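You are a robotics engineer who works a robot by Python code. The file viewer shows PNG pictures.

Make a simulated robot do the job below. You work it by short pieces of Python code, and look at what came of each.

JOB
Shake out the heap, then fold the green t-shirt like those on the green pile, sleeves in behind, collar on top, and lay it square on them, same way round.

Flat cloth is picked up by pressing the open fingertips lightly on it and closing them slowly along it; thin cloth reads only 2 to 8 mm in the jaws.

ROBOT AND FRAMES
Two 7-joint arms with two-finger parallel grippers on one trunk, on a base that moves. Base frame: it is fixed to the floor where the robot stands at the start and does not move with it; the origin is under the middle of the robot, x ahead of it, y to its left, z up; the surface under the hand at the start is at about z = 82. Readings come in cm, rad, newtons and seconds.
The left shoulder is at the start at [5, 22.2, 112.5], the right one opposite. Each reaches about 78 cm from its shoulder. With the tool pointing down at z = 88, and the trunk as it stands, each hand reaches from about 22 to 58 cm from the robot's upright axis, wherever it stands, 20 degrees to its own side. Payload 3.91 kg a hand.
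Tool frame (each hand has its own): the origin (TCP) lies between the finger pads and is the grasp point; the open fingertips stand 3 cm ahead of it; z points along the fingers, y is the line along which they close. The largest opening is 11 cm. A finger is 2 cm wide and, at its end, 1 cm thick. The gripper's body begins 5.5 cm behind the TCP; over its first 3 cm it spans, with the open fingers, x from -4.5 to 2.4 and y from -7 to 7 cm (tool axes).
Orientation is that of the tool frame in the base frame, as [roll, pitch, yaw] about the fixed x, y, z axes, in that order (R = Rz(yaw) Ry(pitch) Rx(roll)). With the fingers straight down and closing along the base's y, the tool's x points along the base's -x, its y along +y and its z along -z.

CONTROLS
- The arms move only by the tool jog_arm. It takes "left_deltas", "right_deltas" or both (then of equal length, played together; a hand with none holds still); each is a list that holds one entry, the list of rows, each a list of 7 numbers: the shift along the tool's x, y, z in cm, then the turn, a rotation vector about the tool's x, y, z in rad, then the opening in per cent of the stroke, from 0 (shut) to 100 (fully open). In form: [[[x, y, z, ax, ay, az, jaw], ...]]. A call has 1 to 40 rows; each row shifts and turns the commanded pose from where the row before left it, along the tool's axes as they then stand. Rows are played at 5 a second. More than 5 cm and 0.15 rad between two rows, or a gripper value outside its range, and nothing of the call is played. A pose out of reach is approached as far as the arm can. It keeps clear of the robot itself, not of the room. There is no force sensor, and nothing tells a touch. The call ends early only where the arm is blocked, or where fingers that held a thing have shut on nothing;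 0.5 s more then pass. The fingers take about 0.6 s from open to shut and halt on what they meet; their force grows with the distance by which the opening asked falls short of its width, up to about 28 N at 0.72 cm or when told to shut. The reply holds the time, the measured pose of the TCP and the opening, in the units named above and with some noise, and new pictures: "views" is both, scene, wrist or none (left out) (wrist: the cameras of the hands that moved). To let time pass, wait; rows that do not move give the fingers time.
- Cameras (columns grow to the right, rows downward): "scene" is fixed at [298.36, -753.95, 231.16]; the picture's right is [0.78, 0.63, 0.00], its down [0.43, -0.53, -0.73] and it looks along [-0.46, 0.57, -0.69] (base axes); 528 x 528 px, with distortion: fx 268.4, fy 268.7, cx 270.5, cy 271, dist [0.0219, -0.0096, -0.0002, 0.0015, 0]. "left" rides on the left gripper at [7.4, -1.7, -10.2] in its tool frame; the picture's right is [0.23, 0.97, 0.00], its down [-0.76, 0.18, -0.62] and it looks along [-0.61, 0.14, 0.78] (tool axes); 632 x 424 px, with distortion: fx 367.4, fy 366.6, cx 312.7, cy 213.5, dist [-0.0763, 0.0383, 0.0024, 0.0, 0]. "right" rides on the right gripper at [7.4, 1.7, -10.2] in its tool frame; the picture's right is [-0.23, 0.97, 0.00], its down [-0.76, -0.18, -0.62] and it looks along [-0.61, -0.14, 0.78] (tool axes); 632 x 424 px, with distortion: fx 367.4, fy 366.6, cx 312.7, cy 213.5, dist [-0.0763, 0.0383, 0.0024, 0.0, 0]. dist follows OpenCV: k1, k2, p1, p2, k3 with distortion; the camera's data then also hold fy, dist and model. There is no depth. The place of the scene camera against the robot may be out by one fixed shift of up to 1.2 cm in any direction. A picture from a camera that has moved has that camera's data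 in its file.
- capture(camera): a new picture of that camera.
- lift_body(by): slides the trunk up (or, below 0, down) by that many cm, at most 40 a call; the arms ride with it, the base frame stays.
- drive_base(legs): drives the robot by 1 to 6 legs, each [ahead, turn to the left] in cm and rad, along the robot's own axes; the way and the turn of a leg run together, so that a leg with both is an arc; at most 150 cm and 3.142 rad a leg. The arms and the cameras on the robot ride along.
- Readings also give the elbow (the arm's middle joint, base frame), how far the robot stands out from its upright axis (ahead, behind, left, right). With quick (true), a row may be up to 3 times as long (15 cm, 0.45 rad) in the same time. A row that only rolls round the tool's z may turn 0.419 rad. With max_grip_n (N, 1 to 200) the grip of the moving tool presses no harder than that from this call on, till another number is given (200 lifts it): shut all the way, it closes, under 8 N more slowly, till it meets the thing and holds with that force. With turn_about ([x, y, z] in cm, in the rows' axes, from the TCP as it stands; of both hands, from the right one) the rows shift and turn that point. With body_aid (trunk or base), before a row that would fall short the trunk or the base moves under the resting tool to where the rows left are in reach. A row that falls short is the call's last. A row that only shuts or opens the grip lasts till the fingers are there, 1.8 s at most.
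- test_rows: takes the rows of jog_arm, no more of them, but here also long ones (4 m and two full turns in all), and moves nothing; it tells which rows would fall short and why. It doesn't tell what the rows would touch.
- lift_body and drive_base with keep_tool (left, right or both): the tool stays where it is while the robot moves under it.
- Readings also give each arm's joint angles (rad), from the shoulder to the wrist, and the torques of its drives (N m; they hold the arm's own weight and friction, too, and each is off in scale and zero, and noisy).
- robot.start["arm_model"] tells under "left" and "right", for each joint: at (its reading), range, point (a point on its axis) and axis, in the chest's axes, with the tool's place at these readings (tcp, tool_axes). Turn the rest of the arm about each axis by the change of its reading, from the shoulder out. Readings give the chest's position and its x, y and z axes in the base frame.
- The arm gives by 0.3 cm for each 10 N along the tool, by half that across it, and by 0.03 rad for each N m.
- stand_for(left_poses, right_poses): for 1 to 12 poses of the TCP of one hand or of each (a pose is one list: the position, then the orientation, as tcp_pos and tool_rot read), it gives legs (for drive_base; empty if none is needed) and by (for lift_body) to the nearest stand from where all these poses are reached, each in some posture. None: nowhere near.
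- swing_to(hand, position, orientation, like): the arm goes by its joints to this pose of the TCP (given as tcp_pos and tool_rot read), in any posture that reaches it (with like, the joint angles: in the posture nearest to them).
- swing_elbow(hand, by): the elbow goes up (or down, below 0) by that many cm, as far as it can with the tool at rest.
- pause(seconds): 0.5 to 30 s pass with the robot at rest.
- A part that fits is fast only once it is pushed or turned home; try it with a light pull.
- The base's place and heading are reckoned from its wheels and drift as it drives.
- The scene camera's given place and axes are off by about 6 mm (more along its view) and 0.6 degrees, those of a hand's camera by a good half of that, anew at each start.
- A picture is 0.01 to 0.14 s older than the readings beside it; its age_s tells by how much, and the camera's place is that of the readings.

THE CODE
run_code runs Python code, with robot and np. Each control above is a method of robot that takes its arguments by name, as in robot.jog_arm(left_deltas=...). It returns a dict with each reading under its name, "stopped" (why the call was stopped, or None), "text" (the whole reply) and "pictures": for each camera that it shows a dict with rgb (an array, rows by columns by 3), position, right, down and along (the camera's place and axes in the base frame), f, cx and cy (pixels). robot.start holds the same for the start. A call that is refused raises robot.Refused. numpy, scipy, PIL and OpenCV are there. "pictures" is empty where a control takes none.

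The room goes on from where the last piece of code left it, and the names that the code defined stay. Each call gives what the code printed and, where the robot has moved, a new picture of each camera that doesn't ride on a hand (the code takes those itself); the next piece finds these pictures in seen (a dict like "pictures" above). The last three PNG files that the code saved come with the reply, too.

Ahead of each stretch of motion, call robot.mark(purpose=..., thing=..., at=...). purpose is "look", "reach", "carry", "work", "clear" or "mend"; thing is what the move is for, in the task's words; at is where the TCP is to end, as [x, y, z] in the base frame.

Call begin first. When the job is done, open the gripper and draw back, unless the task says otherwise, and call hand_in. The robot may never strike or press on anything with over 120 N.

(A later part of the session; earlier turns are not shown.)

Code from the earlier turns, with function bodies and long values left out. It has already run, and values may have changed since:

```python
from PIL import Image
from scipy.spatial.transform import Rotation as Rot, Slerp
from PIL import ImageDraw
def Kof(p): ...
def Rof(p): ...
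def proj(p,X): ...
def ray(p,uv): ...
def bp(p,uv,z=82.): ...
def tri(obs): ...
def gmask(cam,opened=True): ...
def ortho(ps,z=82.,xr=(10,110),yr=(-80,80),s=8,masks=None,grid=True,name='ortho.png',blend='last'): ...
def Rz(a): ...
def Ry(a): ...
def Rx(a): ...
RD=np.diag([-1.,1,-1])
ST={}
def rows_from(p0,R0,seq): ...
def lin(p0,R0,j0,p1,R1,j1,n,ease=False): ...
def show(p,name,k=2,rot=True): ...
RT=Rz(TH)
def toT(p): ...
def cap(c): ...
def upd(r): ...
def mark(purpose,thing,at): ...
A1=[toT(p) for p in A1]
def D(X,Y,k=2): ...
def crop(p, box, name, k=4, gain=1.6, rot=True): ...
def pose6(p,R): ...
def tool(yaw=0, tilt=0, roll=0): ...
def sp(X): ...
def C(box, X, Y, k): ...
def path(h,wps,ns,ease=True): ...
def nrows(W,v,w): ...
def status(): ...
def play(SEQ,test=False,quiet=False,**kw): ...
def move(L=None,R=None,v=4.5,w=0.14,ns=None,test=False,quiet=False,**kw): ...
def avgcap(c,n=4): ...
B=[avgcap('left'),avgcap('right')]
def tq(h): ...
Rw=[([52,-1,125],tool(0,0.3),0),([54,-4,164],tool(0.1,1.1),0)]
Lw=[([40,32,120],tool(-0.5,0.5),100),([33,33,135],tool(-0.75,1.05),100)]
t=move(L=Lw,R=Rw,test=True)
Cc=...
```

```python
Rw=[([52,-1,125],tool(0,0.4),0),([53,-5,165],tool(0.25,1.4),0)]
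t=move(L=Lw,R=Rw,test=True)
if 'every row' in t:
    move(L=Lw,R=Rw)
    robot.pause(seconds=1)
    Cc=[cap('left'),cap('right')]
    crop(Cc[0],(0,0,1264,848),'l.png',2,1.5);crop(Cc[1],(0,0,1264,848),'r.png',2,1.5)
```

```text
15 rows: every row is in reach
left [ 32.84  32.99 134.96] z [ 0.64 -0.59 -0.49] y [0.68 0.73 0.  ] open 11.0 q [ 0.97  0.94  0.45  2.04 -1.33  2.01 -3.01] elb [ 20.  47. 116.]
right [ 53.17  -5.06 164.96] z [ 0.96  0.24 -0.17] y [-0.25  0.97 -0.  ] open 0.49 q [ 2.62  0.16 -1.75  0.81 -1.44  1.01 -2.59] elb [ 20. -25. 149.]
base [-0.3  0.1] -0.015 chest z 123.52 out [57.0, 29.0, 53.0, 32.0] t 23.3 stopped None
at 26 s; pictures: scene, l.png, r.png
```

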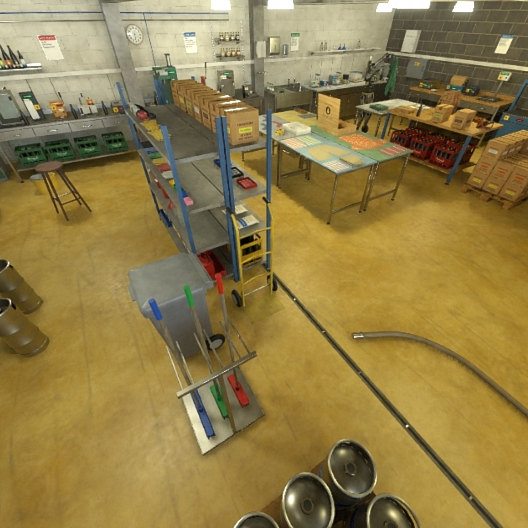

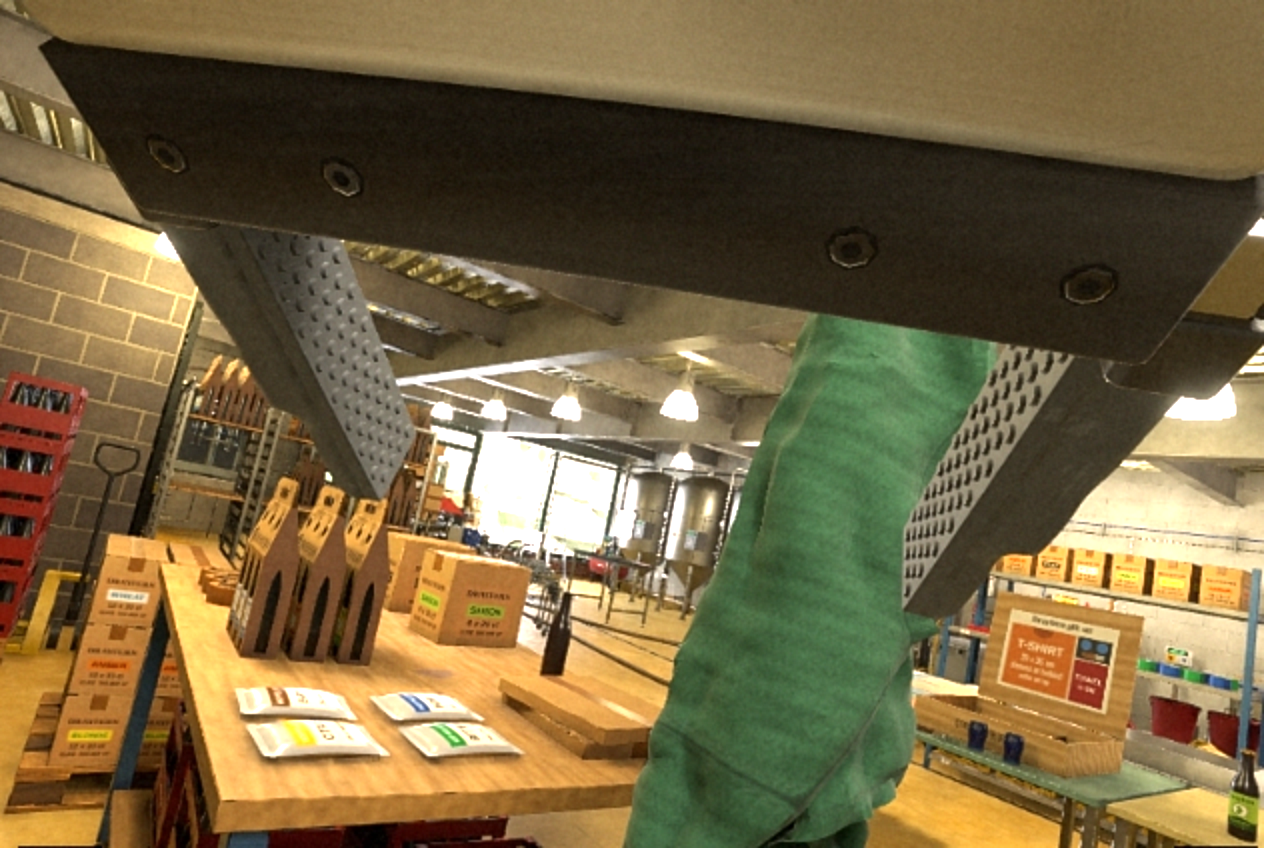

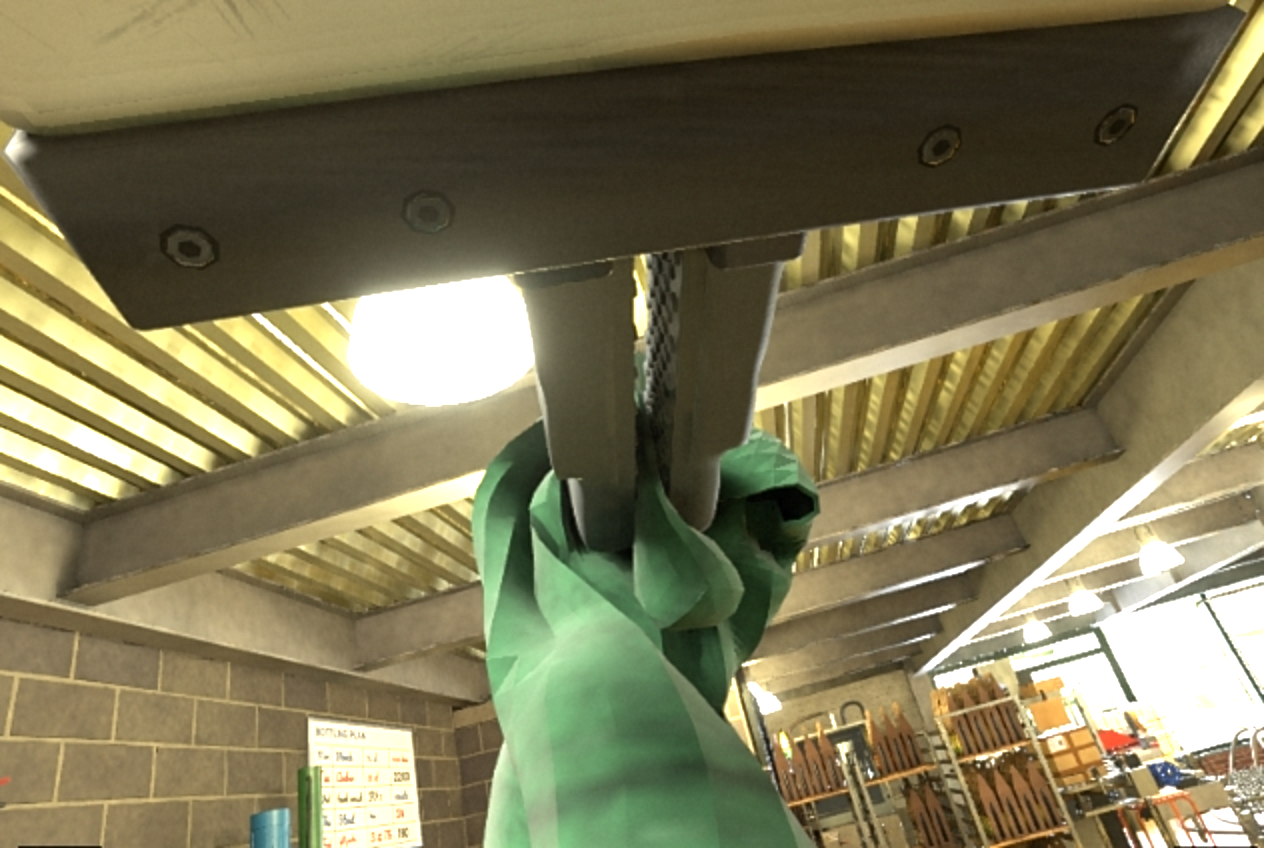

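```python
def scenecrop(name='s.png',box=(350,40,430,130),k=12,n=8):
    S=[cap('scene') for i in range(n)]
    avg=np.mean([s['rgb'].astype(float) for s in S],0)
    im=Image.fromarray(np.clip(255*(avg/255)**0.75,0,255).astype(np.uint8)).crop(box)
    im=im.resize((im.width*k,im.height*k),Image.BICUBIC); im.save(name); return S[0]
scenecrop()
Cc=[avgcap('left'),avgcap('right')]
crop(Cc[0],(580,300,1040,848),'a.png',4,2.2)
def onplane(p,uv,P0,n):
    d=ray(p,uv)[0]; n=np.asarray(n,float); t=(np.asarray(P0)-p['position'])@n/(d@n); return p['position']+t*d
for X,Y in [(800,810),(660,725),(905,660),(630,845),(865,845),(900,330)]:
    print(X,Y,onplane(Cc[0],D(X,Y),[54,-2,130],[0.6,-0.8,0]).round(1))
```

```text
800 810 [ 54.7  -1.4 117.2]
660 725 [ 63.    4.8 120.1]
905 660 [ 50.7  -4.4 128.3]
630 845 [ 63.4   5.  111.6]
865 845 [ 51.2  -4.1 116.2]
900 330 [ 53.6  -2.3 150.7]
at 27 s; pictures: s.png, a.png
```

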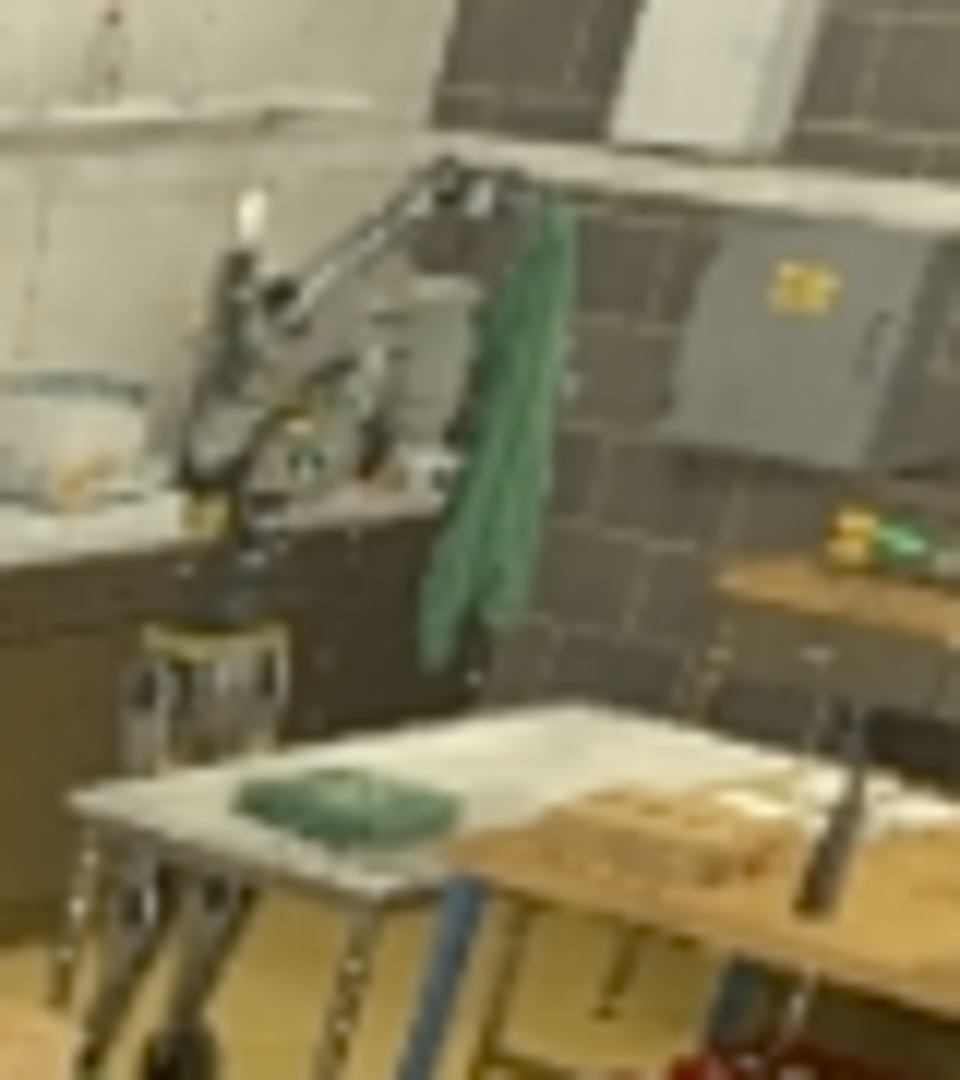

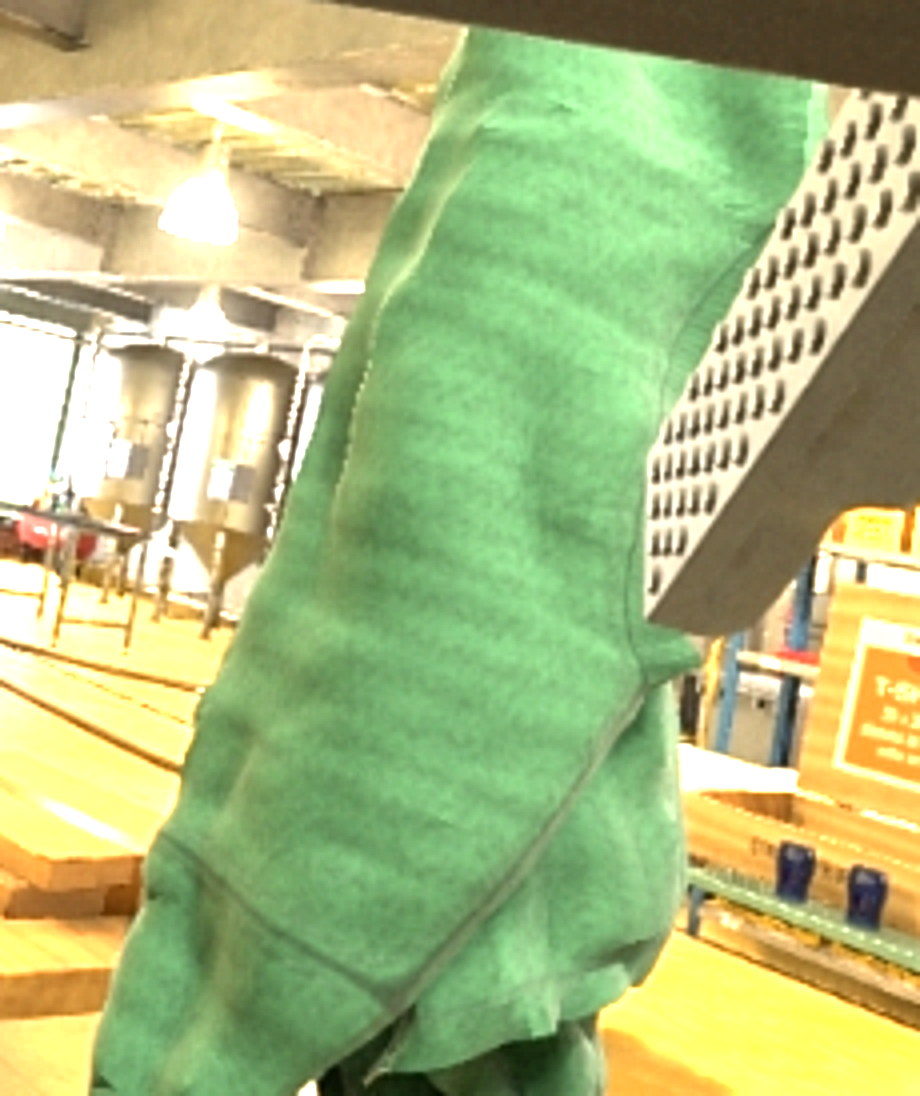

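```python
from scipy.optimize import least_squares
AM=robot.start['arm_model']
def rodr(a,t):
    K=np.array([[0,-a[2],a[1]],[a[2],0,-a[0]],[-a[1],a[0],0]]); return np.eye(3)+np.sin(t)*K+(1-np.cos(t))*K@K
MD={}
for h in AM:
    m=AM[h]; ax=np.array(m['axis'],float); ax/=np.linalg.norm(ax,axis=1)[:,None]
    U,_,Vt=np.linalg.svd(np.array(m['tool_axes'],float).T)
    MD[h]=dict(at=np.array(m['at']),pt=np.array(m['point'],float),ax=ax,tcp=np.array(m['tcp'],float),R=U@Vt,rg=np.array(m['range']))
def fk(h,q,full=False):
    m=MD[h]; R=np.eye(3); t=np.zeros(3); pts=[];axs=[]
    for i in range(7):
        pts.append(R@m['pt'][i]+t); axs.append(R@m['ax'][i])
        Q=rodr(m['ax'][i],q[i]-m['at'][i]); t=t+R@(m['pt'][i]-Q@m['pt'][i]); R=R@Q
    p=R@m['tcp']+t; S=R@m['R']
    return (p,S,np.array(pts),np.array(axs)) if full else (p,S)
def chest():
    r=ST['r']; return RT.T@np.array(r['chest position'],float), RT.T@np.array(r['chest axes'],float).T
def qnow(h): return np.array(ST['r'][h+'_joint angles'],float)
def ik(h,p,R,q0,ch=None,iters=60,mg=0.03):
    c,Cx=ch if ch is not None else chest()
    pl=Cx.T@(np.asarray(p,float)-c); Rl=Cx.T@R; q=np.array(q0,float); rg=MD[h]['rg']; mid=rg.mean(1); half=(rg[:,1]-rg[:,0])/2
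    for it in range(iters):
        x,S,pts,axs=fk(h,q,True)
        e=np.r_[(pl-x)/20,Rot.from_matrix(Rl@S.T).as_rotvec()]
        J=np.r_[np.cross(axs,x-pts).T/20,axs.T]
        Ji=J.T@np.linalg.inv(J@J.T+1e-3*np.eye(6))
        g=-((q-mid)/half)**5*0.15*(it<iters-12)
        dq=Ji@e+(np.eye(7)-Ji@J)@g
        dq*=min(1,0.3/max(1e-9,np.abs(dq).max()))
        q=np.clip(q+dq,rg[:,0]+mg,rg[:,1]-mg)
    x,S,pts,axs=fk(h,q,True)
    return q,np.linalg.norm(pl-x),Rot.from_matrix(Rl@S.T).magnitude(),c+Cx@pts[3]
def ikbest(h,p,R,ch=None,n=6):
    rng=np.random.default_rng(0); rg=MD[h]['rg']; best=None
    seeds=[qnow(h),MD[h]['at'],np.array([0.8,0.4,0,1.4,0,0,0]),np.array([1.2,0.6,-0.8,1.4,-0.8,0.8,0.8])]+[rng.uniform(rg[:,0],rg[:,1])*0.7 for i in range(n-4)]
    for s in seeds:
        q,e,a,el=ik(h,p,R,s,ch); sc=e+20*a+0.1*np.abs((q-rg.mean(1))/((rg[:,1]-rg[:,0])/2)).max()
        if best is None or sc<best[0]: best=(sc,q,e,a,el)
    return best[1:]
for h in AM:
    c,Cx=chest(); p,S=fk(h,qnow(h)); print(h,(c+Cx@p).round(2),ST[h][0].round(2),Rot.from_matrix((Cx@S).T@ST[h][1]).magnitude())
def toolf(yaw=0,tilt=0,spin=0): # camera on the far / upper side
    return Rz(yaw)@Ry(-tilt)@RD@Rz(np.pi+spin)
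for nm,p,R in [('flip horiz',[38,18,120],toolf(-0.5,1.57)),('flip horiz grasp',[54,-1,117],toolf(0,1.57)),('flip horiz grasp',[54,-1,117],toolf(0.5,1.57)),('flip horiz grasp',[54,-1,117],toolf(-0.5,1.57)),('flip45',[60,25,85],toolf(0,0.7))]:
    q,e,a,el=ikbest('left',p,R); print(nm,q.round(2),round(e,2),round(a,3),el.round(0))
```

```text
left [ 32.82  32.99 134.98] [ 32.84  32.99 134.96] 0.0023725896904308306
right [ 53.2   -5.07 164.95] [ 53.17  -5.06 164.96] 0.0006131840138809285
flip horiz [-0.05  0.26  0.26  2.48 -2.31  1.09 -0.11] 8.94 0.224 [ 6. 30. 95.]
flip horiz grasp [ 1.06  0.22 -1.27  1.86 -0.43 -1.5  -1.86] 0.0 0.0 [ 31.  27. 110.]
flip horiz grasp [ 0.88 -0.18 -1.03  1.48 -0.92 -1.75 -2.03] 0.0 0.0 [ 28.  15. 106.]
flip horiz grasp [ 1.29  0.57 -1.48  1.98 -0.21 -0.9  -1.62] 0.0 0.0 [ 31.  36. 116.]
flip45 [ 1.06  0.71 -1.58  1.31 -2.56  0.69  1.11] 0.0 0.0 [ 26.  40. 112.]
at 27 s; pictures: none, as the robot has not moved
```

```python
Lw=[([38,24,112],tool(-0.55,0.85),100)]
t=move(L=Lw,test=True)
if 'every row' in t:
    mark('reach','green t-shirt (second hold)',[38,24,112])
    move(L=Lw)
    E=avgcap('left')
    crop(E,(0,0,1264,848),'l.png',2,1.5)
    crop(E,(600,280,1200,848),'a.png',4,2.2)
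```

```text
7 rows: left hand would fall short: row 4 (row 4: joint 6, 7 at its end (1 is at the shoulder); short by 2.3 cm and 0.017 rad; another posture of the arm reaches the last pose; with body_aid the robot looks for a place from which the rows are in reach)
at 27 s; pictures: scene
```

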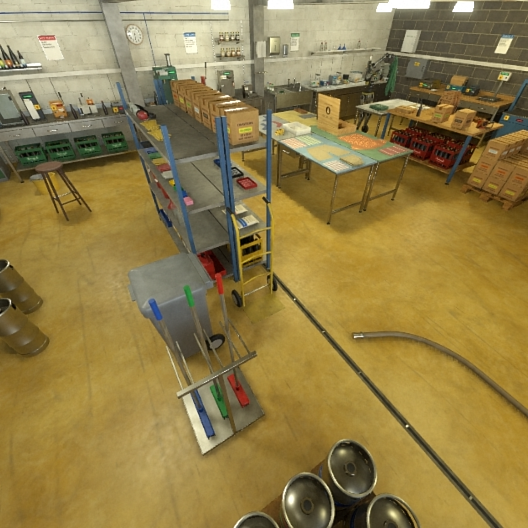

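```python
for p,R in [([42,24,132],toolf(-0.9,1.5)),([40,20,130],toolf(-0.8,1.5)),([45,28,130],toolf(-1.1,1.5)),([38,16,128],toolf(-0.7,1.5))]:
    for s in ([1.3,0.7,-1.4,1.9,0,-0.9,-1.3],[0.6,0.7,-0.5,2.0,0,-0.9,-0.5],[0.6,0.5,-0.3,2.0,-1.5,1,1]):
        q,e,a,el=ik('left',p,R,s); print(p,q.round(2),round(e,2),round(a,3),el.round(0))
```

```text
[42, 24, 132] [ 2.49  1.62 -2.1   2.14  2.43 -0.52 -2.97] 0.02 0.795 [  7.  52. 123.]
[42, 24, 132] [ 0.52  1.77 -0.26  2.14 -0.18  0.42 -1.09] 0.0 0.0 [  5.  51. 129.]
[42, 24, 132] [ 0.48  1.02  0.24  2.14 -1.31  1.   -0.21] 0.0 0.0 [ 14.  48. 111.]
[40, 20, 130] [ 1.93  1.63 -1.58  2.38  1.83 -0.33 -2.97] 0.01 0.188 [  6.  52. 124.]
[40, 20, 130] [ 0.45  1.89 -0.25  2.38  0.26  0.11 -1.48] 0.0 0.0 [  3.  51. 132.]
[40, 20, 130] [ 0.37  1.06  0.23  2.38 -1.6   0.85  0.09] 0.0 0.0 [ 12.  48. 111.]
[45, 28, 130] [ 1.77  1.51 -1.52  1.81 -0.25  0.84 -1.18] 0.0 0.0 [  9.  52. 124.]
[45, 28, 130] [ 0.64  1.39 -0.26  1.81 -0.51  0.9  -0.97] 0.0 0.0 [ 11.  51. 120.]
[45, 28, 130] [ 0.58  0.98  0.14  1.81 -1.02  1.2  -0.62] 0.0 0.0 [ 16.  47. 111.]
[38, 16, 128] [ 1.57  1.57 -1.26  2.48  0.85 -0.41 -2.17] 4.74 0.101 [  7.  52. 124.]
[38, 16, 128] [ 0.93  1.57 -0.62  2.48  0.85 -0.41 -2.16] 4.74 0.101 [  7.  52. 124.]
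[38, 16, 128] [ 0.4   1.05  0.09  2.48 -2.02  0.87  0.48] 4.23 0.101 [ 13.  48. 111.]
at 27 s; pictures: none, as the robot has not moved
```

```python
def swing(h,p,R,like):
    P6=pose6(p,R)
    r=upd(robot.swing_to(hand=h,position=P6[:3],orientation=P6[3:],like=[float(v) for v in like])); status(); return r
mark('reach','green t-shirt (second hold)',[40,24,130])
q,e,a,el=ik('left',[40,24,130],toolf(-0.95,1.5),[0.48,1.02,0.24,2.14,-1.31,1.,-0.21]); print(q.round(2),e,a)
swing('left',[40,24,130],toolf(-0.95,1.5),q)
E=avgcap('left')
def view(p,name,box=(0,0,632,424),k=2,gain=1.5,gamma=1.0):
    im=Image.fromarray(p['rgb']).crop(box); im=im.resize((im.width*k,im.height*k),Image.BICUBIC)
    a=np.asarray(im).astype(float)/255; a=np.clip(255*gain*a**gamma,0,255).astype(np.uint8)
    I=Image.fromarray(a)
    if name: I.save(name)
    return I
view(E,'l.png')
```

```text
[ 0.28  1.05  0.37  2.19 -1.19  0.96 -0.32] 1.591302455776226e-14 1.578187540937334e-16
left [ 40.07  23.98 129.98] z [ 0.58 -0.81 -0.07] y [-0.81 -0.58  0.01] open 11.0 q [ 0.84  1.77 -0.62  2.19 -0.13  0.48 -1.18] elb [  3.  52. 128.]
right [ 53.14  -5.   164.9 ] z [ 0.95  0.25 -0.17] y [-0.25  0.97 -0.  ] open 0.49 q [ 2.62  0.15 -1.75  0.81 -1.44  1.01 -2.59] elb [ 20. -25. 149.]
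base [-0.3  0.1] -0.015 chest z 123.43 out [56.0, 29.0, 58.0, 32.0] t 30.1 stopped None
at 30 s; pictures: scene, l.png
```

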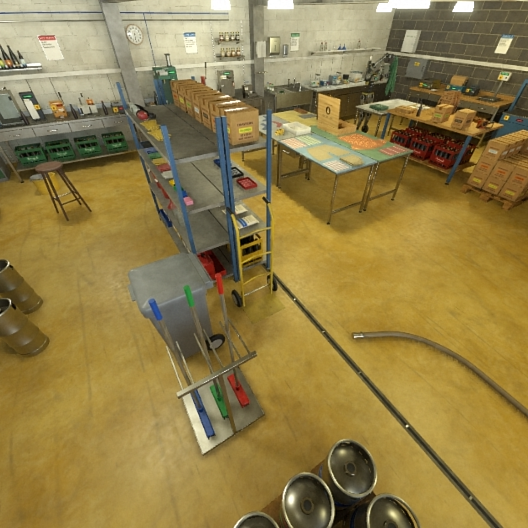

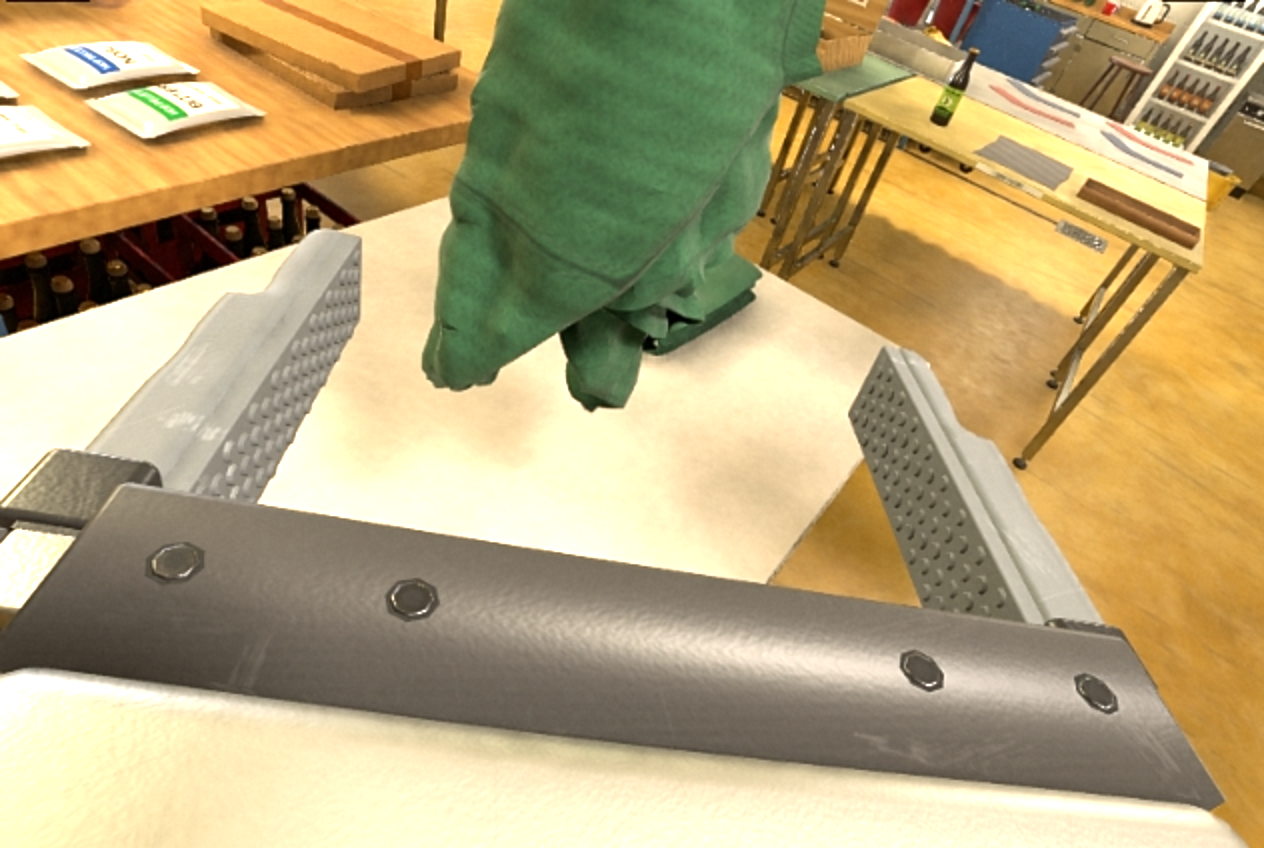

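```python
def V(X,Y,k=2,box=(0,0)): return np.array([box[0]+(X+.5)/k-.5,box[1]+(Y+.5)/k-.5])
print(Cc[0]['position'].round(1),E['position'].round(1))
bx=(580,300,1040,848)
for nm,a,b in [('junction',(397,1003),(622,285)),('armhole left',(165,835),(462,186)),('collar-seam',(640,685),(782,88)),('collar tip',(698,660),(822,72))]:
    X,e=tri([(Cc[0],C(bx,*a,4)),(E,V(*b))]); print(nm,X.round(1),e)
view(E,'a.png',(200,0,430,215),5,2.2)
```

```text
[ 22.5  40.2 133.4] [ 35.9  32.7 138. ]
junction [ 50.3   6.3 120. ] [array([ 0.3, -0.1]), array([ 0.3, -0.1])]
armhole left [ 58.1   9.2 122.2] [array([ 1.2, -0.2]), array([ 1.5, -0.4])]
collar-seam [ 48.2   0.7 129.6] [array([ 1.5, -1.1]), array([ 2.2, -1.5])]
collar tip [ 47.1  -0.3 130.6] [array([ 1.5, -1.3]), array([ 2.4, -1.8])]
at 30 s; pictures: a.png
```

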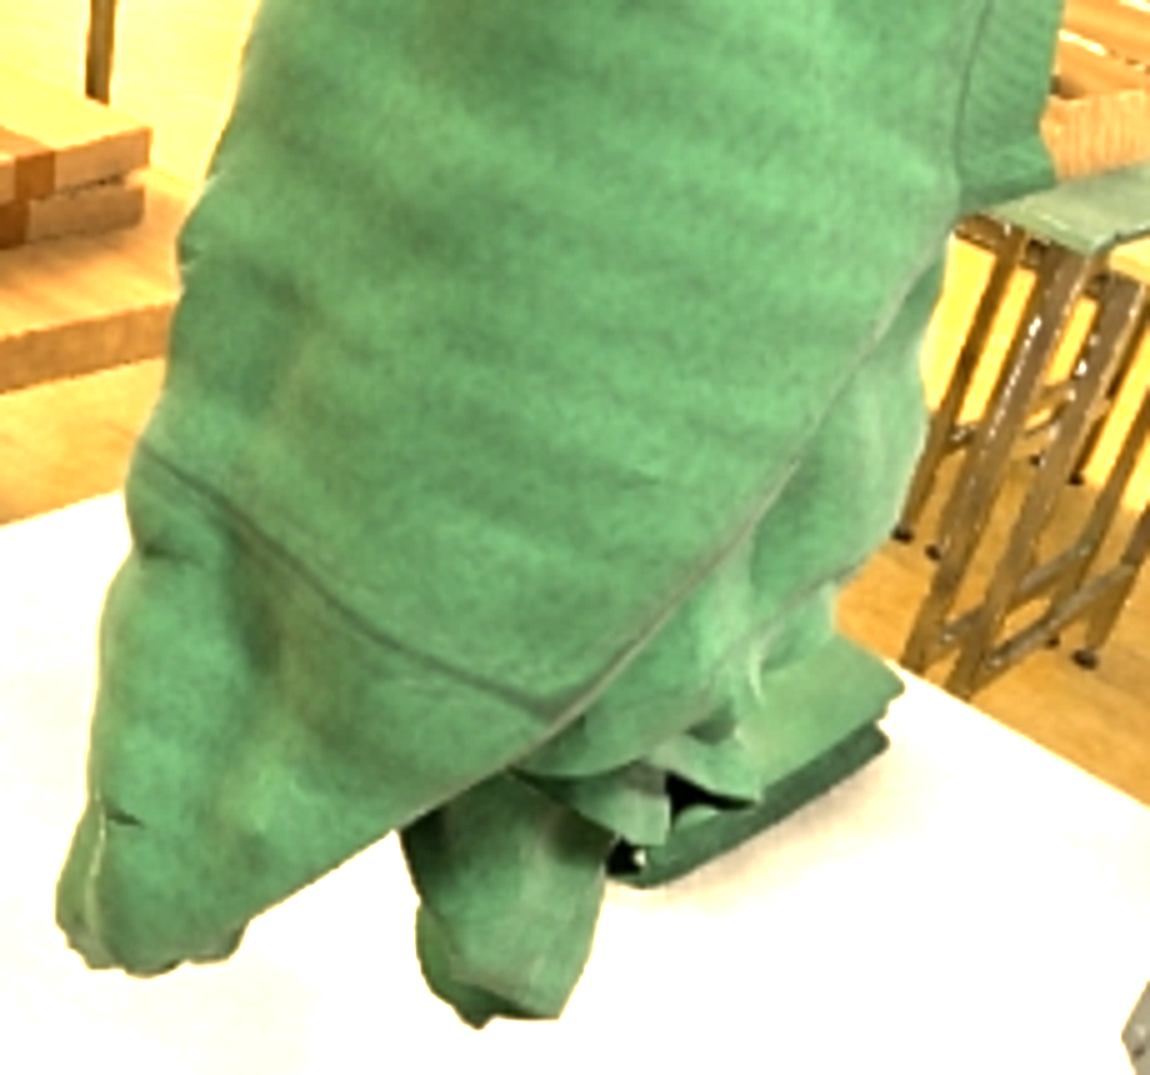

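```python
def epi(p1,uv1,p2,I,k,box,rng=(20,90),col='red'):
    d=ray(p1,uv1)[0]; ts=np.arange(rng[0],rng[1],2.); pts=p1['position']+ts[:,None]*d
    uv=proj(p2,pts); xy=(uv-np.array(box[:2])+.5)*k-.5
    dr=ImageDraw.Draw(I); dr.line([tuple(v) for v in xy],fill=col)
    for t,v,X in list(zip(ts,xy,pts))[::3]: dr.text(tuple(v),'%.0f'%X[2],fill=col)
I=view(E,None,(260,70,410,215),7,2.4)
for a,c in [((368,1082),'red'),((553,1033),'blue'),((660,955),'magenta')]:
    epi(Cc[0],C(bx,*a,4),E,I,7,(260,70),col=c)
I.save('a.png')
crop(Cc[0],(740,700,940,848),'b.png',10,2.4)
```

```text
at 30 s; pictures: a.png, b.png
```

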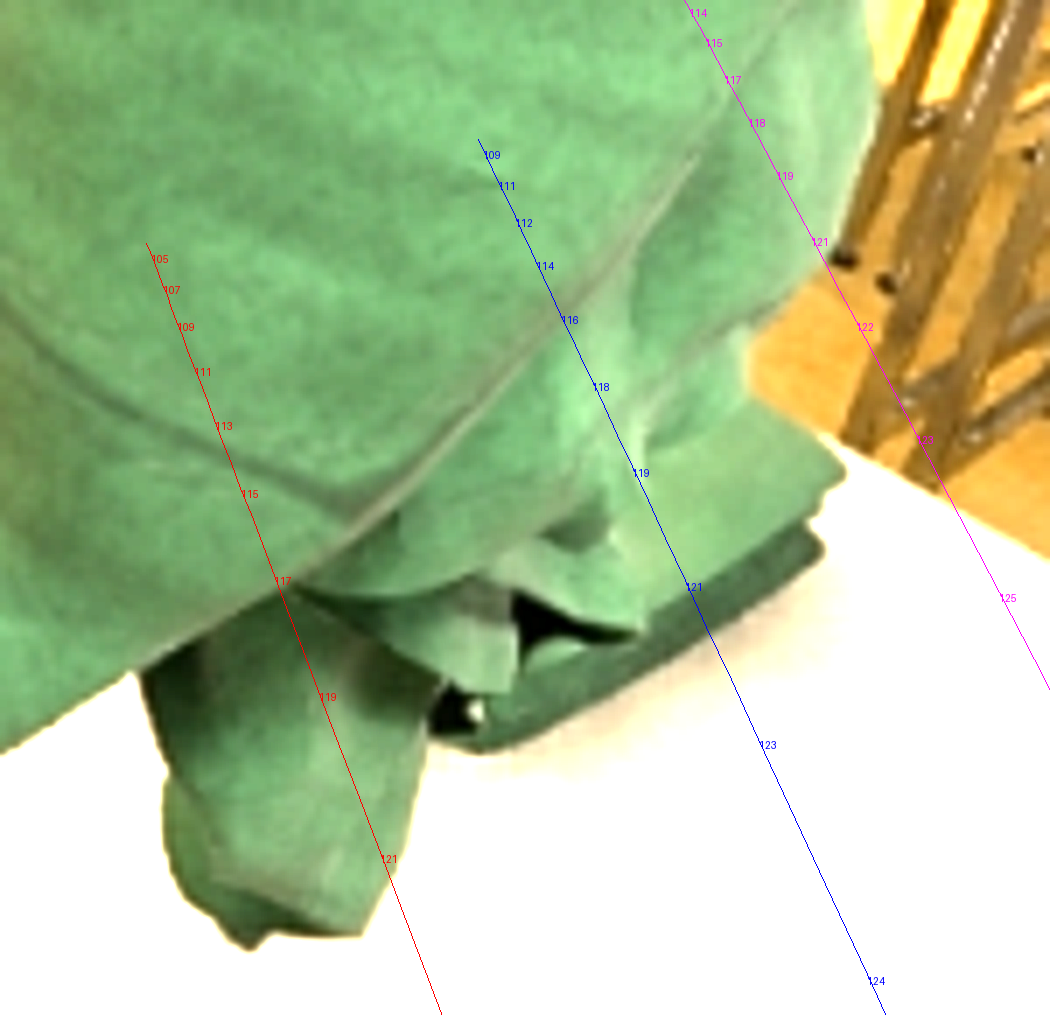

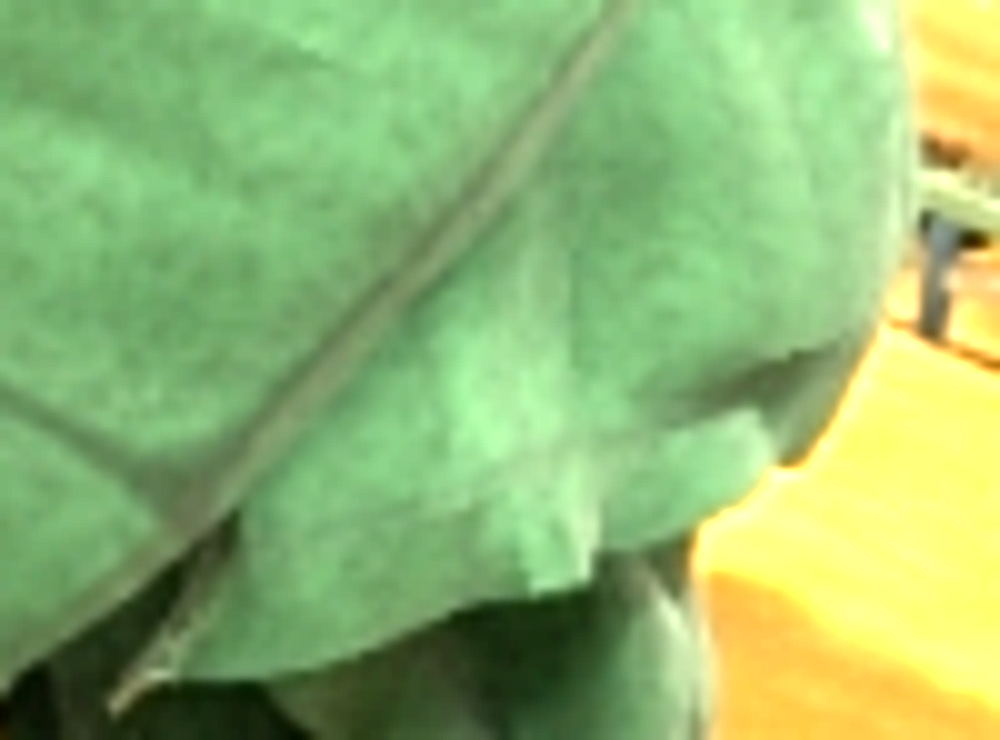

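```python
for p,R in [([41.5,6.5,119],toolf(-0.05,1.45)),([42,6.5,121],toolf(-0.05,1.25)),([50,6.5,120],toolf(-0.05,1.45))]:
    q,e,a,el=ik('left',p,R,qnow('left')); print(p,q.round(2),round(e,2),round(a,3),el.round(0))
Lw=[([41,14,123],toolf(-0.45,1.45),70),([41.5,6.5,119.5],toolf(-0.05,1.45),55)]
t=move(L=Lw,test=True)
if 'every row' in t:
    mark('reach','green t-shirt (second shoulder)',[50.3,6.3,120])
    move(L=Lw)
    F=avgcap('left'); view(F,'l.png',gain=1.8)
```

```text
[41.5, 6.5, 119] [-1.12  2.54  1.16  2.48  0.3  -1.88 -1.07] 7.86 0.222 [ 29.  37. 134.]
[42, 6.5, 121] [-1.07  2.54  1.3   2.44  0.66 -1.67 -1.17] 3.87 0.112 [ 28.  37. 135.]
[50, 6.5, 120] [-1.12  2.54  1.13  2.23  0.27 -1.54 -1.16] 5.67 0.127 [ 29.  37. 134.]
7 rows: left hand would fall short: row 3, 4, 5, 6, 7 (row 3: joint 4 at its end (1 is at the shoulder); short by 1.8 cm and 0.07 rad; another posture of the arm reaches the last pose; with body_aid the robot looks for a place from which the rows are in reach)
at 30 s; pictures: scene
```

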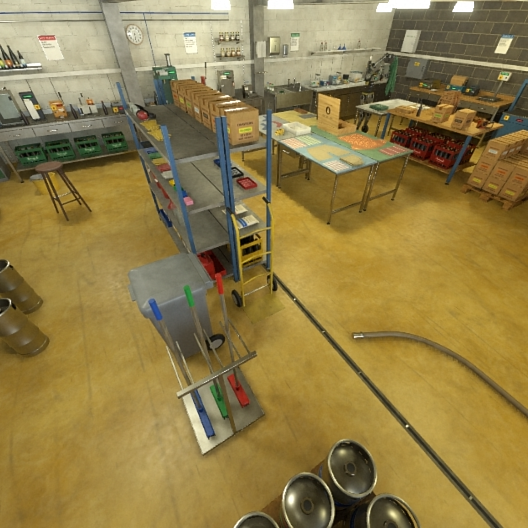

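```python
def jpath(h,q1,n=10):
    c,Cx=chest(); q0=qnow(h)
    for t in np.linspace(0,1,n):
        p,S,pts,_=fk(h,q0+(q1-q0)*t,True); print((c+Cx@p).round(1),(Cx@S)[:,2].round(2),'wrist',(c+Cx@pts[5]).round(0))
for p,R in [([42,7.5,120],toolf(-0.15,1.4)),([42,7.5,121],toolf(-0.15,1.2))]:
  for s in ([1.06,0.22,-1.27,1.86,-0.43,-1.5,-1.86],[0.5,0.3,-0.9,2.1,-1,-1.5,-1.3]):
    q,e,a,el=ik('left',p,R,s); print(p,q.round(2),round(e,2),round(a,3),el.round(0))
q1=ik('left',[42,7.5,120],toolf(-0.15,1.4),[1.06,0.22,-1.27,1.86,-0.43,-1.5,-1.86])[0]
jpath('left',q1)
```

```text
[42, 7.5, 120] [ 1.2   0.6  -1.25  2.48  0.03 -1.76 -1.85] 1.21 0.037 [ 29.  37. 115.]
[42, 7.5, 120] [ 1.05  0.55 -1.12  2.48 -0.04 -1.76 -2.  ] 1.21 0.037 [ 29.  36. 111.]
[42, 7.5, 121] [ 1.67  0.65 -1.45  2.47  0.55 -1.7  -1.58] 0.0 0.0 [ 30.  38. 126.]
[42, 7.5, 121] [ 1.52  0.63 -1.32  2.47  0.5  -1.76 -1.68] 0.0 0.0 [ 31.  38. 123.]
[ 40.1  24.  130. ] [ 0.58 -0.81 -0.07] wrist [ 29.  39. 131.]
[ 42.9  22.8 130.1] [ 0.66 -0.74  0.06] wrist [ 30.  37. 129.]
[ 45.3  21.5 129.9] [ 0.74 -0.66  0.15] wrist [ 31.  34. 127.]
[ 47.2  19.9 129.1] [ 0.81 -0.56  0.19] wrist [ 32.  31. 126.]
[ 48.4  18.1 128. ] [ 0.87 -0.46  0.19] wrist [ 32.  27. 124.]
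[ 48.9  16.  126.4] [ 0.91 -0.38  0.14] wrist [ 31.  23. 124.]
[ 48.5  13.7 124.7] [ 0.95 -0.3   0.08] wrist [ 30.  19. 123.]
[ 47.4  11.5 122.9] [ 0.97 -0.24 -0.01] wrist [ 29.  16. 123.]
[ 45.6   9.5 121.2] [ 0.98 -0.17 -0.1 ] wrist [ 27.  13. 123.]
[ 43.1   7.9 119.7] [ 0.98 -0.11 -0.18] wrist [ 25.  10. 123.]
at 30 s; pictures: none, as the robot has not moved
```

```python
Rw=[([55,-6,161],tool(-0.25,1.42),0)]
t=move(R=Rw,test=True,w=0.1)
pp=[44,12,120];RR=toolf(-0.35,1.4)
q1,e,a,el=ik('left',pp,RR,[1.06,0.4,-1.27,2.1,-0.43,-1.5,-1.86]); print(q1.round(2),e,a,el.round(0)); jpath('left',q1,6)
if 'every row' in t and e<0.1:
    mark('work','green t-shirt (turn shoulder to the left hand)',[55,-6,161])
    move(R=Rw,w=0.1,quiet=True)
    robot.pause(seconds=1.0)
    E2=avgcap('left'); view(E2,'a.png',gain=1.8)
```

```text
7 rows: every row is in reach
[ 1.2   1.02 -1.19  2.48  0.21 -1.18 -1.85] 1.9426370103614345 0.04751735196307326 [ 22.  46. 118.]
[ 40.1  24.  130. ] [ 0.58 -0.81 -0.07] wrist [ 29.  39. 131.]
[ 43.3  22.4 130. ] [ 0.69 -0.72  0.09] wrist [ 30.  36. 128.]
[ 45.8  20.6 128.9] [ 0.79 -0.59  0.14] wrist [ 31.  32. 126.]
[ 47.2  18.3 126.5] [ 0.87 -0.48  0.1 ] wrist [ 31.  27. 125.]
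[ 47.1  15.7 123.3] [ 0.92 -0.38 -0.02] wrist [ 30.  23. 124.]
[ 45.6  13.1 119.7] [ 0.94 -0.29 -0.18] wrist [ 28.  19. 123.]
at 30 s; pictures: scene
```

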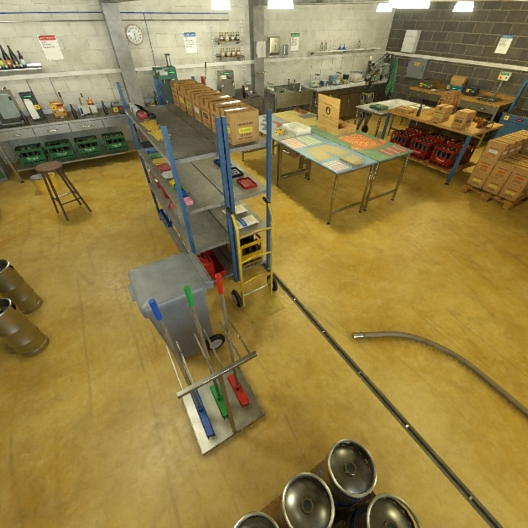

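```python
mark('work','green t-shirt (turn shoulder to the left hand)',[55,-6,161])
move(R=Rw,w=0.1)
upd(robot.pause(seconds=1.0))
E2=avgcap('left'); view(E2,'a.png',gain=1.8)
```

```text
left [ 40.05  23.96 129.99] z [ 0.58 -0.81 -0.07] y [-0.81 -0.58  0.  ] open 11.0 q [ 0.84  1.77 -0.62  2.19 -0.13  0.48 -1.18] elb [  3.  52. 128.]
right [ 54.95  -5.93 161.06] z [ 0.96 -0.24 -0.15] y [ 0.25  0.97 -0.  ] open 0.49 q [ 2.65 -0.05 -2.01  0.78 -1.67  1.23 -2.15] elb [ 19. -19. 149.]
base [-0.3  0.1] -0.015 chest z 123.43 out [58.0, 29.0, 58.0, 29.0] t 32.0 stopped None
at 34 s; pictures: scene, a.png
```

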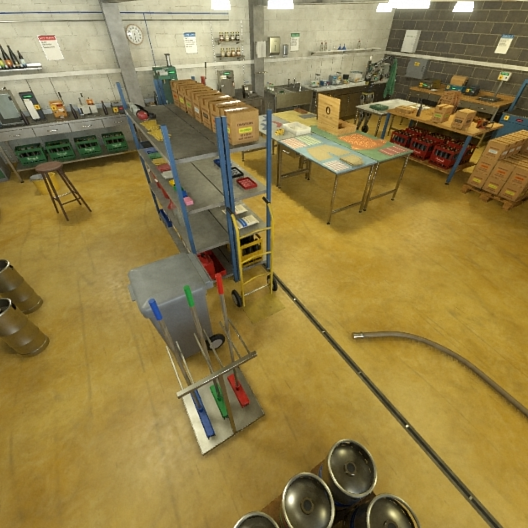

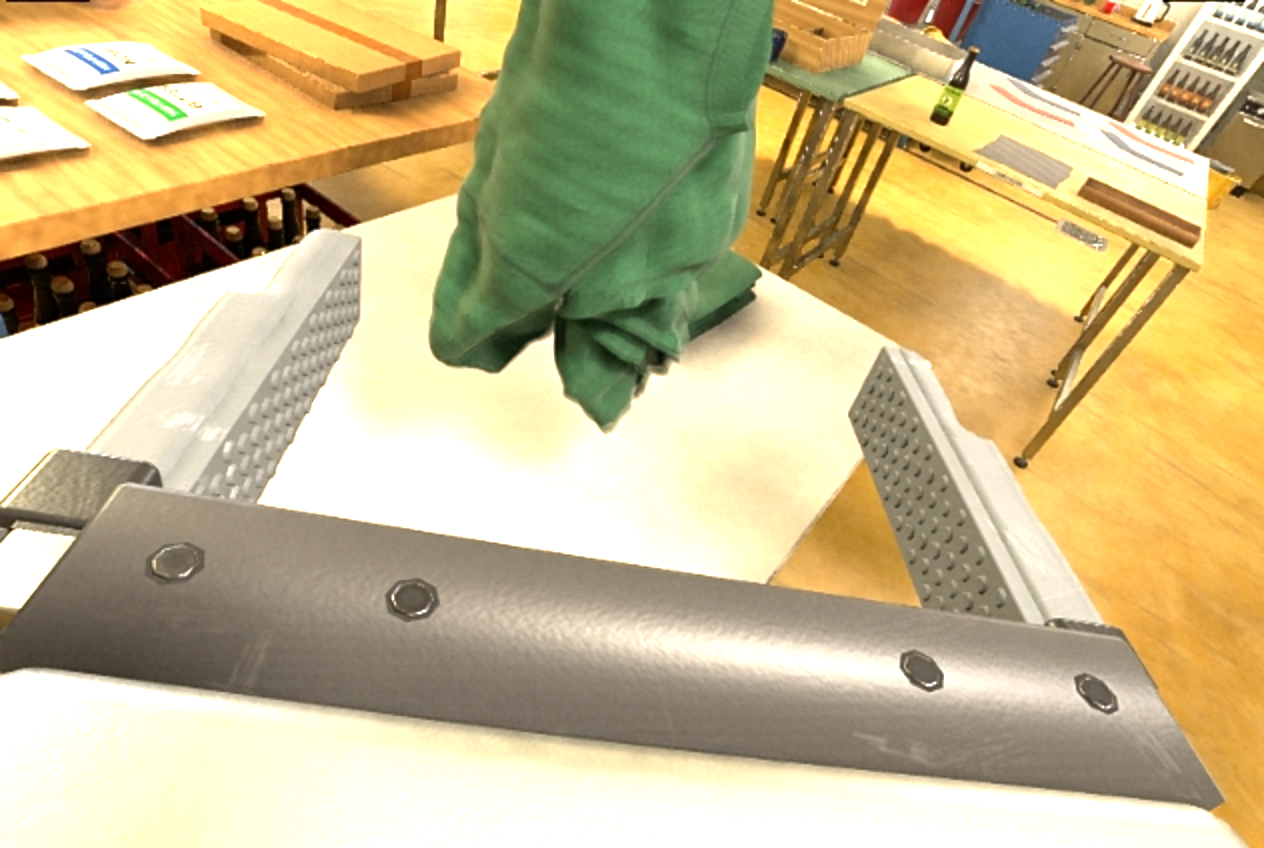

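```python
E3=avgcap('left',2)
J=bp(E2,V(552,290),116.1); print(J.round(1), bp(E2,V(714,135),125.7).round(1))
RR=toolf(-0.35,1.45); pp=J-RR[:,2]*9+np.array([0,0,0.0])
q1,e,a,el=ik('left',pp,RR,[1.06,0.4,-1.27,2.1,-0.43,-1.5,-1.86]); print(pp.round(1),q1.round(2),e,a,el.round(0)); jpath('left',q1,6)
Lw=[(pp,RR,55)]
t=move(L=Lw,test=True)
```

```text
[ 55.5   4.5 116.1] [ 51.4  -0.7 125.7]
[ 47.1   7.5 117.2] [ 1.14  0.81 -1.29  2.37 -0.03 -1.19 -1.82] 4.270651487619868e-14 2.410967159834434e-16 [ 26.  42. 115.]
[ 40.  24. 130.] [ 0.58 -0.81 -0.07] wrist [ 29.  39. 131.]
[ 44.2  22.2 128.8] [ 0.69 -0.72  0.08] wrist [ 31.  36. 127.]
[ 47.4  19.5 126.7] [ 0.78 -0.6   0.14] wrist [ 32.  31. 124.]
[ 49.   15.9 123.8] [ 0.86 -0.5   0.1 ] wrist [ 33.  25. 122.]
[ 49.   11.7 120.4] [ 0.91 -0.41  0.  ] wrist [ 32.  20. 120.]
[ 47.1   7.5 117.2] [ 0.93 -0.34 -0.12] wrist [ 29.  14. 119.]
7 rows: every row is in reach
at 34 s; pictures: scene
```

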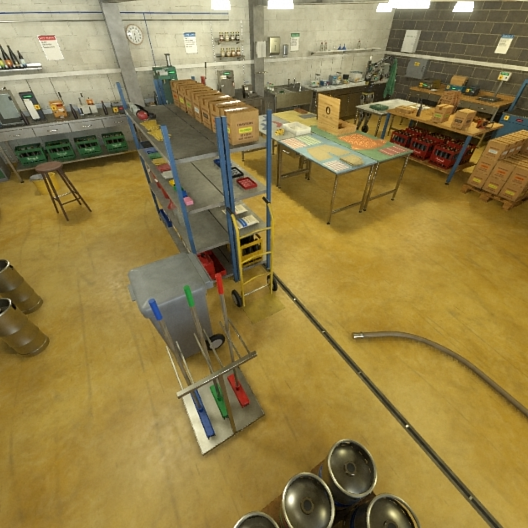

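```python
mark('reach','green t-shirt (second shoulder)',J)
move(L=Lw)
F=avgcap('left'); view(F,'l.png',gain=1.6)
```

```text
left [ 47.14   7.55 117.18] z [ 0.93 -0.34 -0.11] y [-0.34 -0.94 -0.  ] open 6.0 q [-0.98  2.56  0.77  2.37 -0.05 -1.23 -0.93] elb [ 28.  37. 136.]
right [ 54.97  -5.91 161.02] z [ 0.96 -0.24 -0.15] y [ 0.24  0.97 -0.  ] open 0.49 q [ 2.65 -0.04 -2.01  0.79 -1.67  1.22 -2.14] elb [ 20. -19. 149.]
base [-0.3  0.1] -0.015 chest z 123.49 out [58.0, 29.0, 44.0, 29.0] t 36.4 stopped None
at 38 s; pictures: scene, l.png
```

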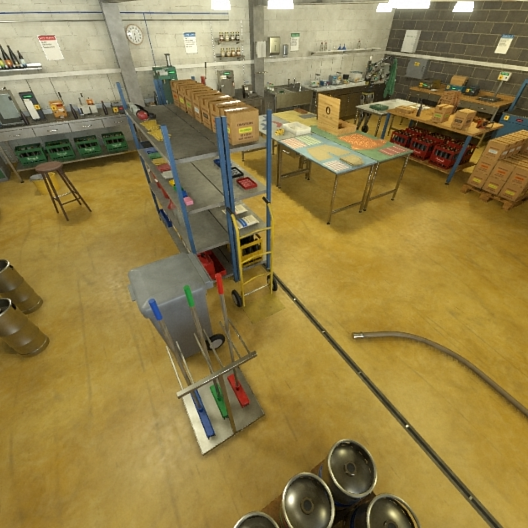

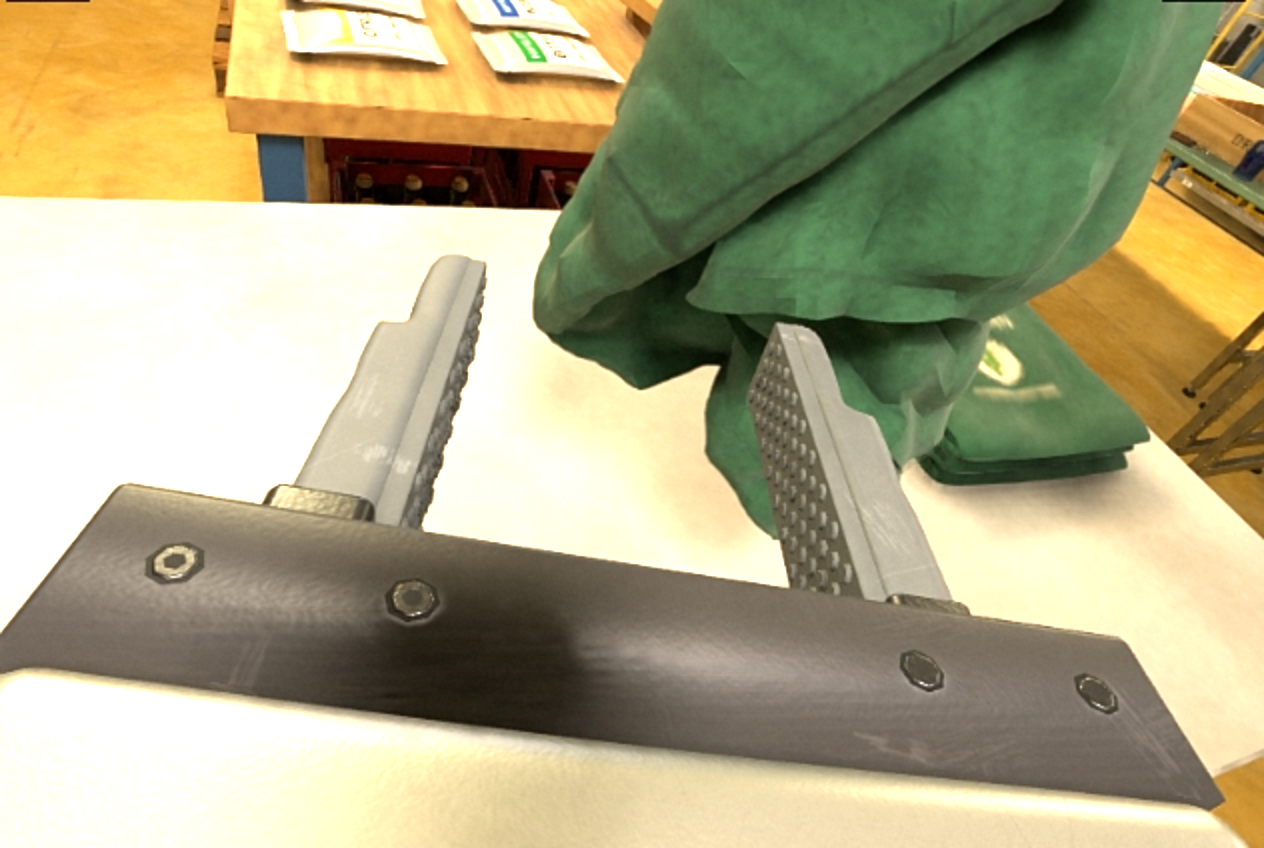

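```python
view(E3,'a.png',(210,40,390,220),6,2.2)
view(F,'b.png',(250,0,550,220),4,2.2)
X,e=tri([(E3,V(553,291)),(F,V(681,259))]);print('junction',X.round(2),e)
X,e=tri([(E3,V(563,317)),(F,V(688,297))]);print('hem corner',X.round(2),e)
print(proj(F,ST['left'][0]+ST['left'][1][:,2]*9)*2)
```

```text
junction [ 58.05   0.64 112.92] [array([-0.3,  1.3]), array([ 1.3, -2.2])]
hem corner [ 56.93   0.65 111.89] [array([ 0.1, -0.6]), array([-0.6,  0.9])]
[621.31832983 204.56820361]
at 38 s; pictures: a.png, b.png
```

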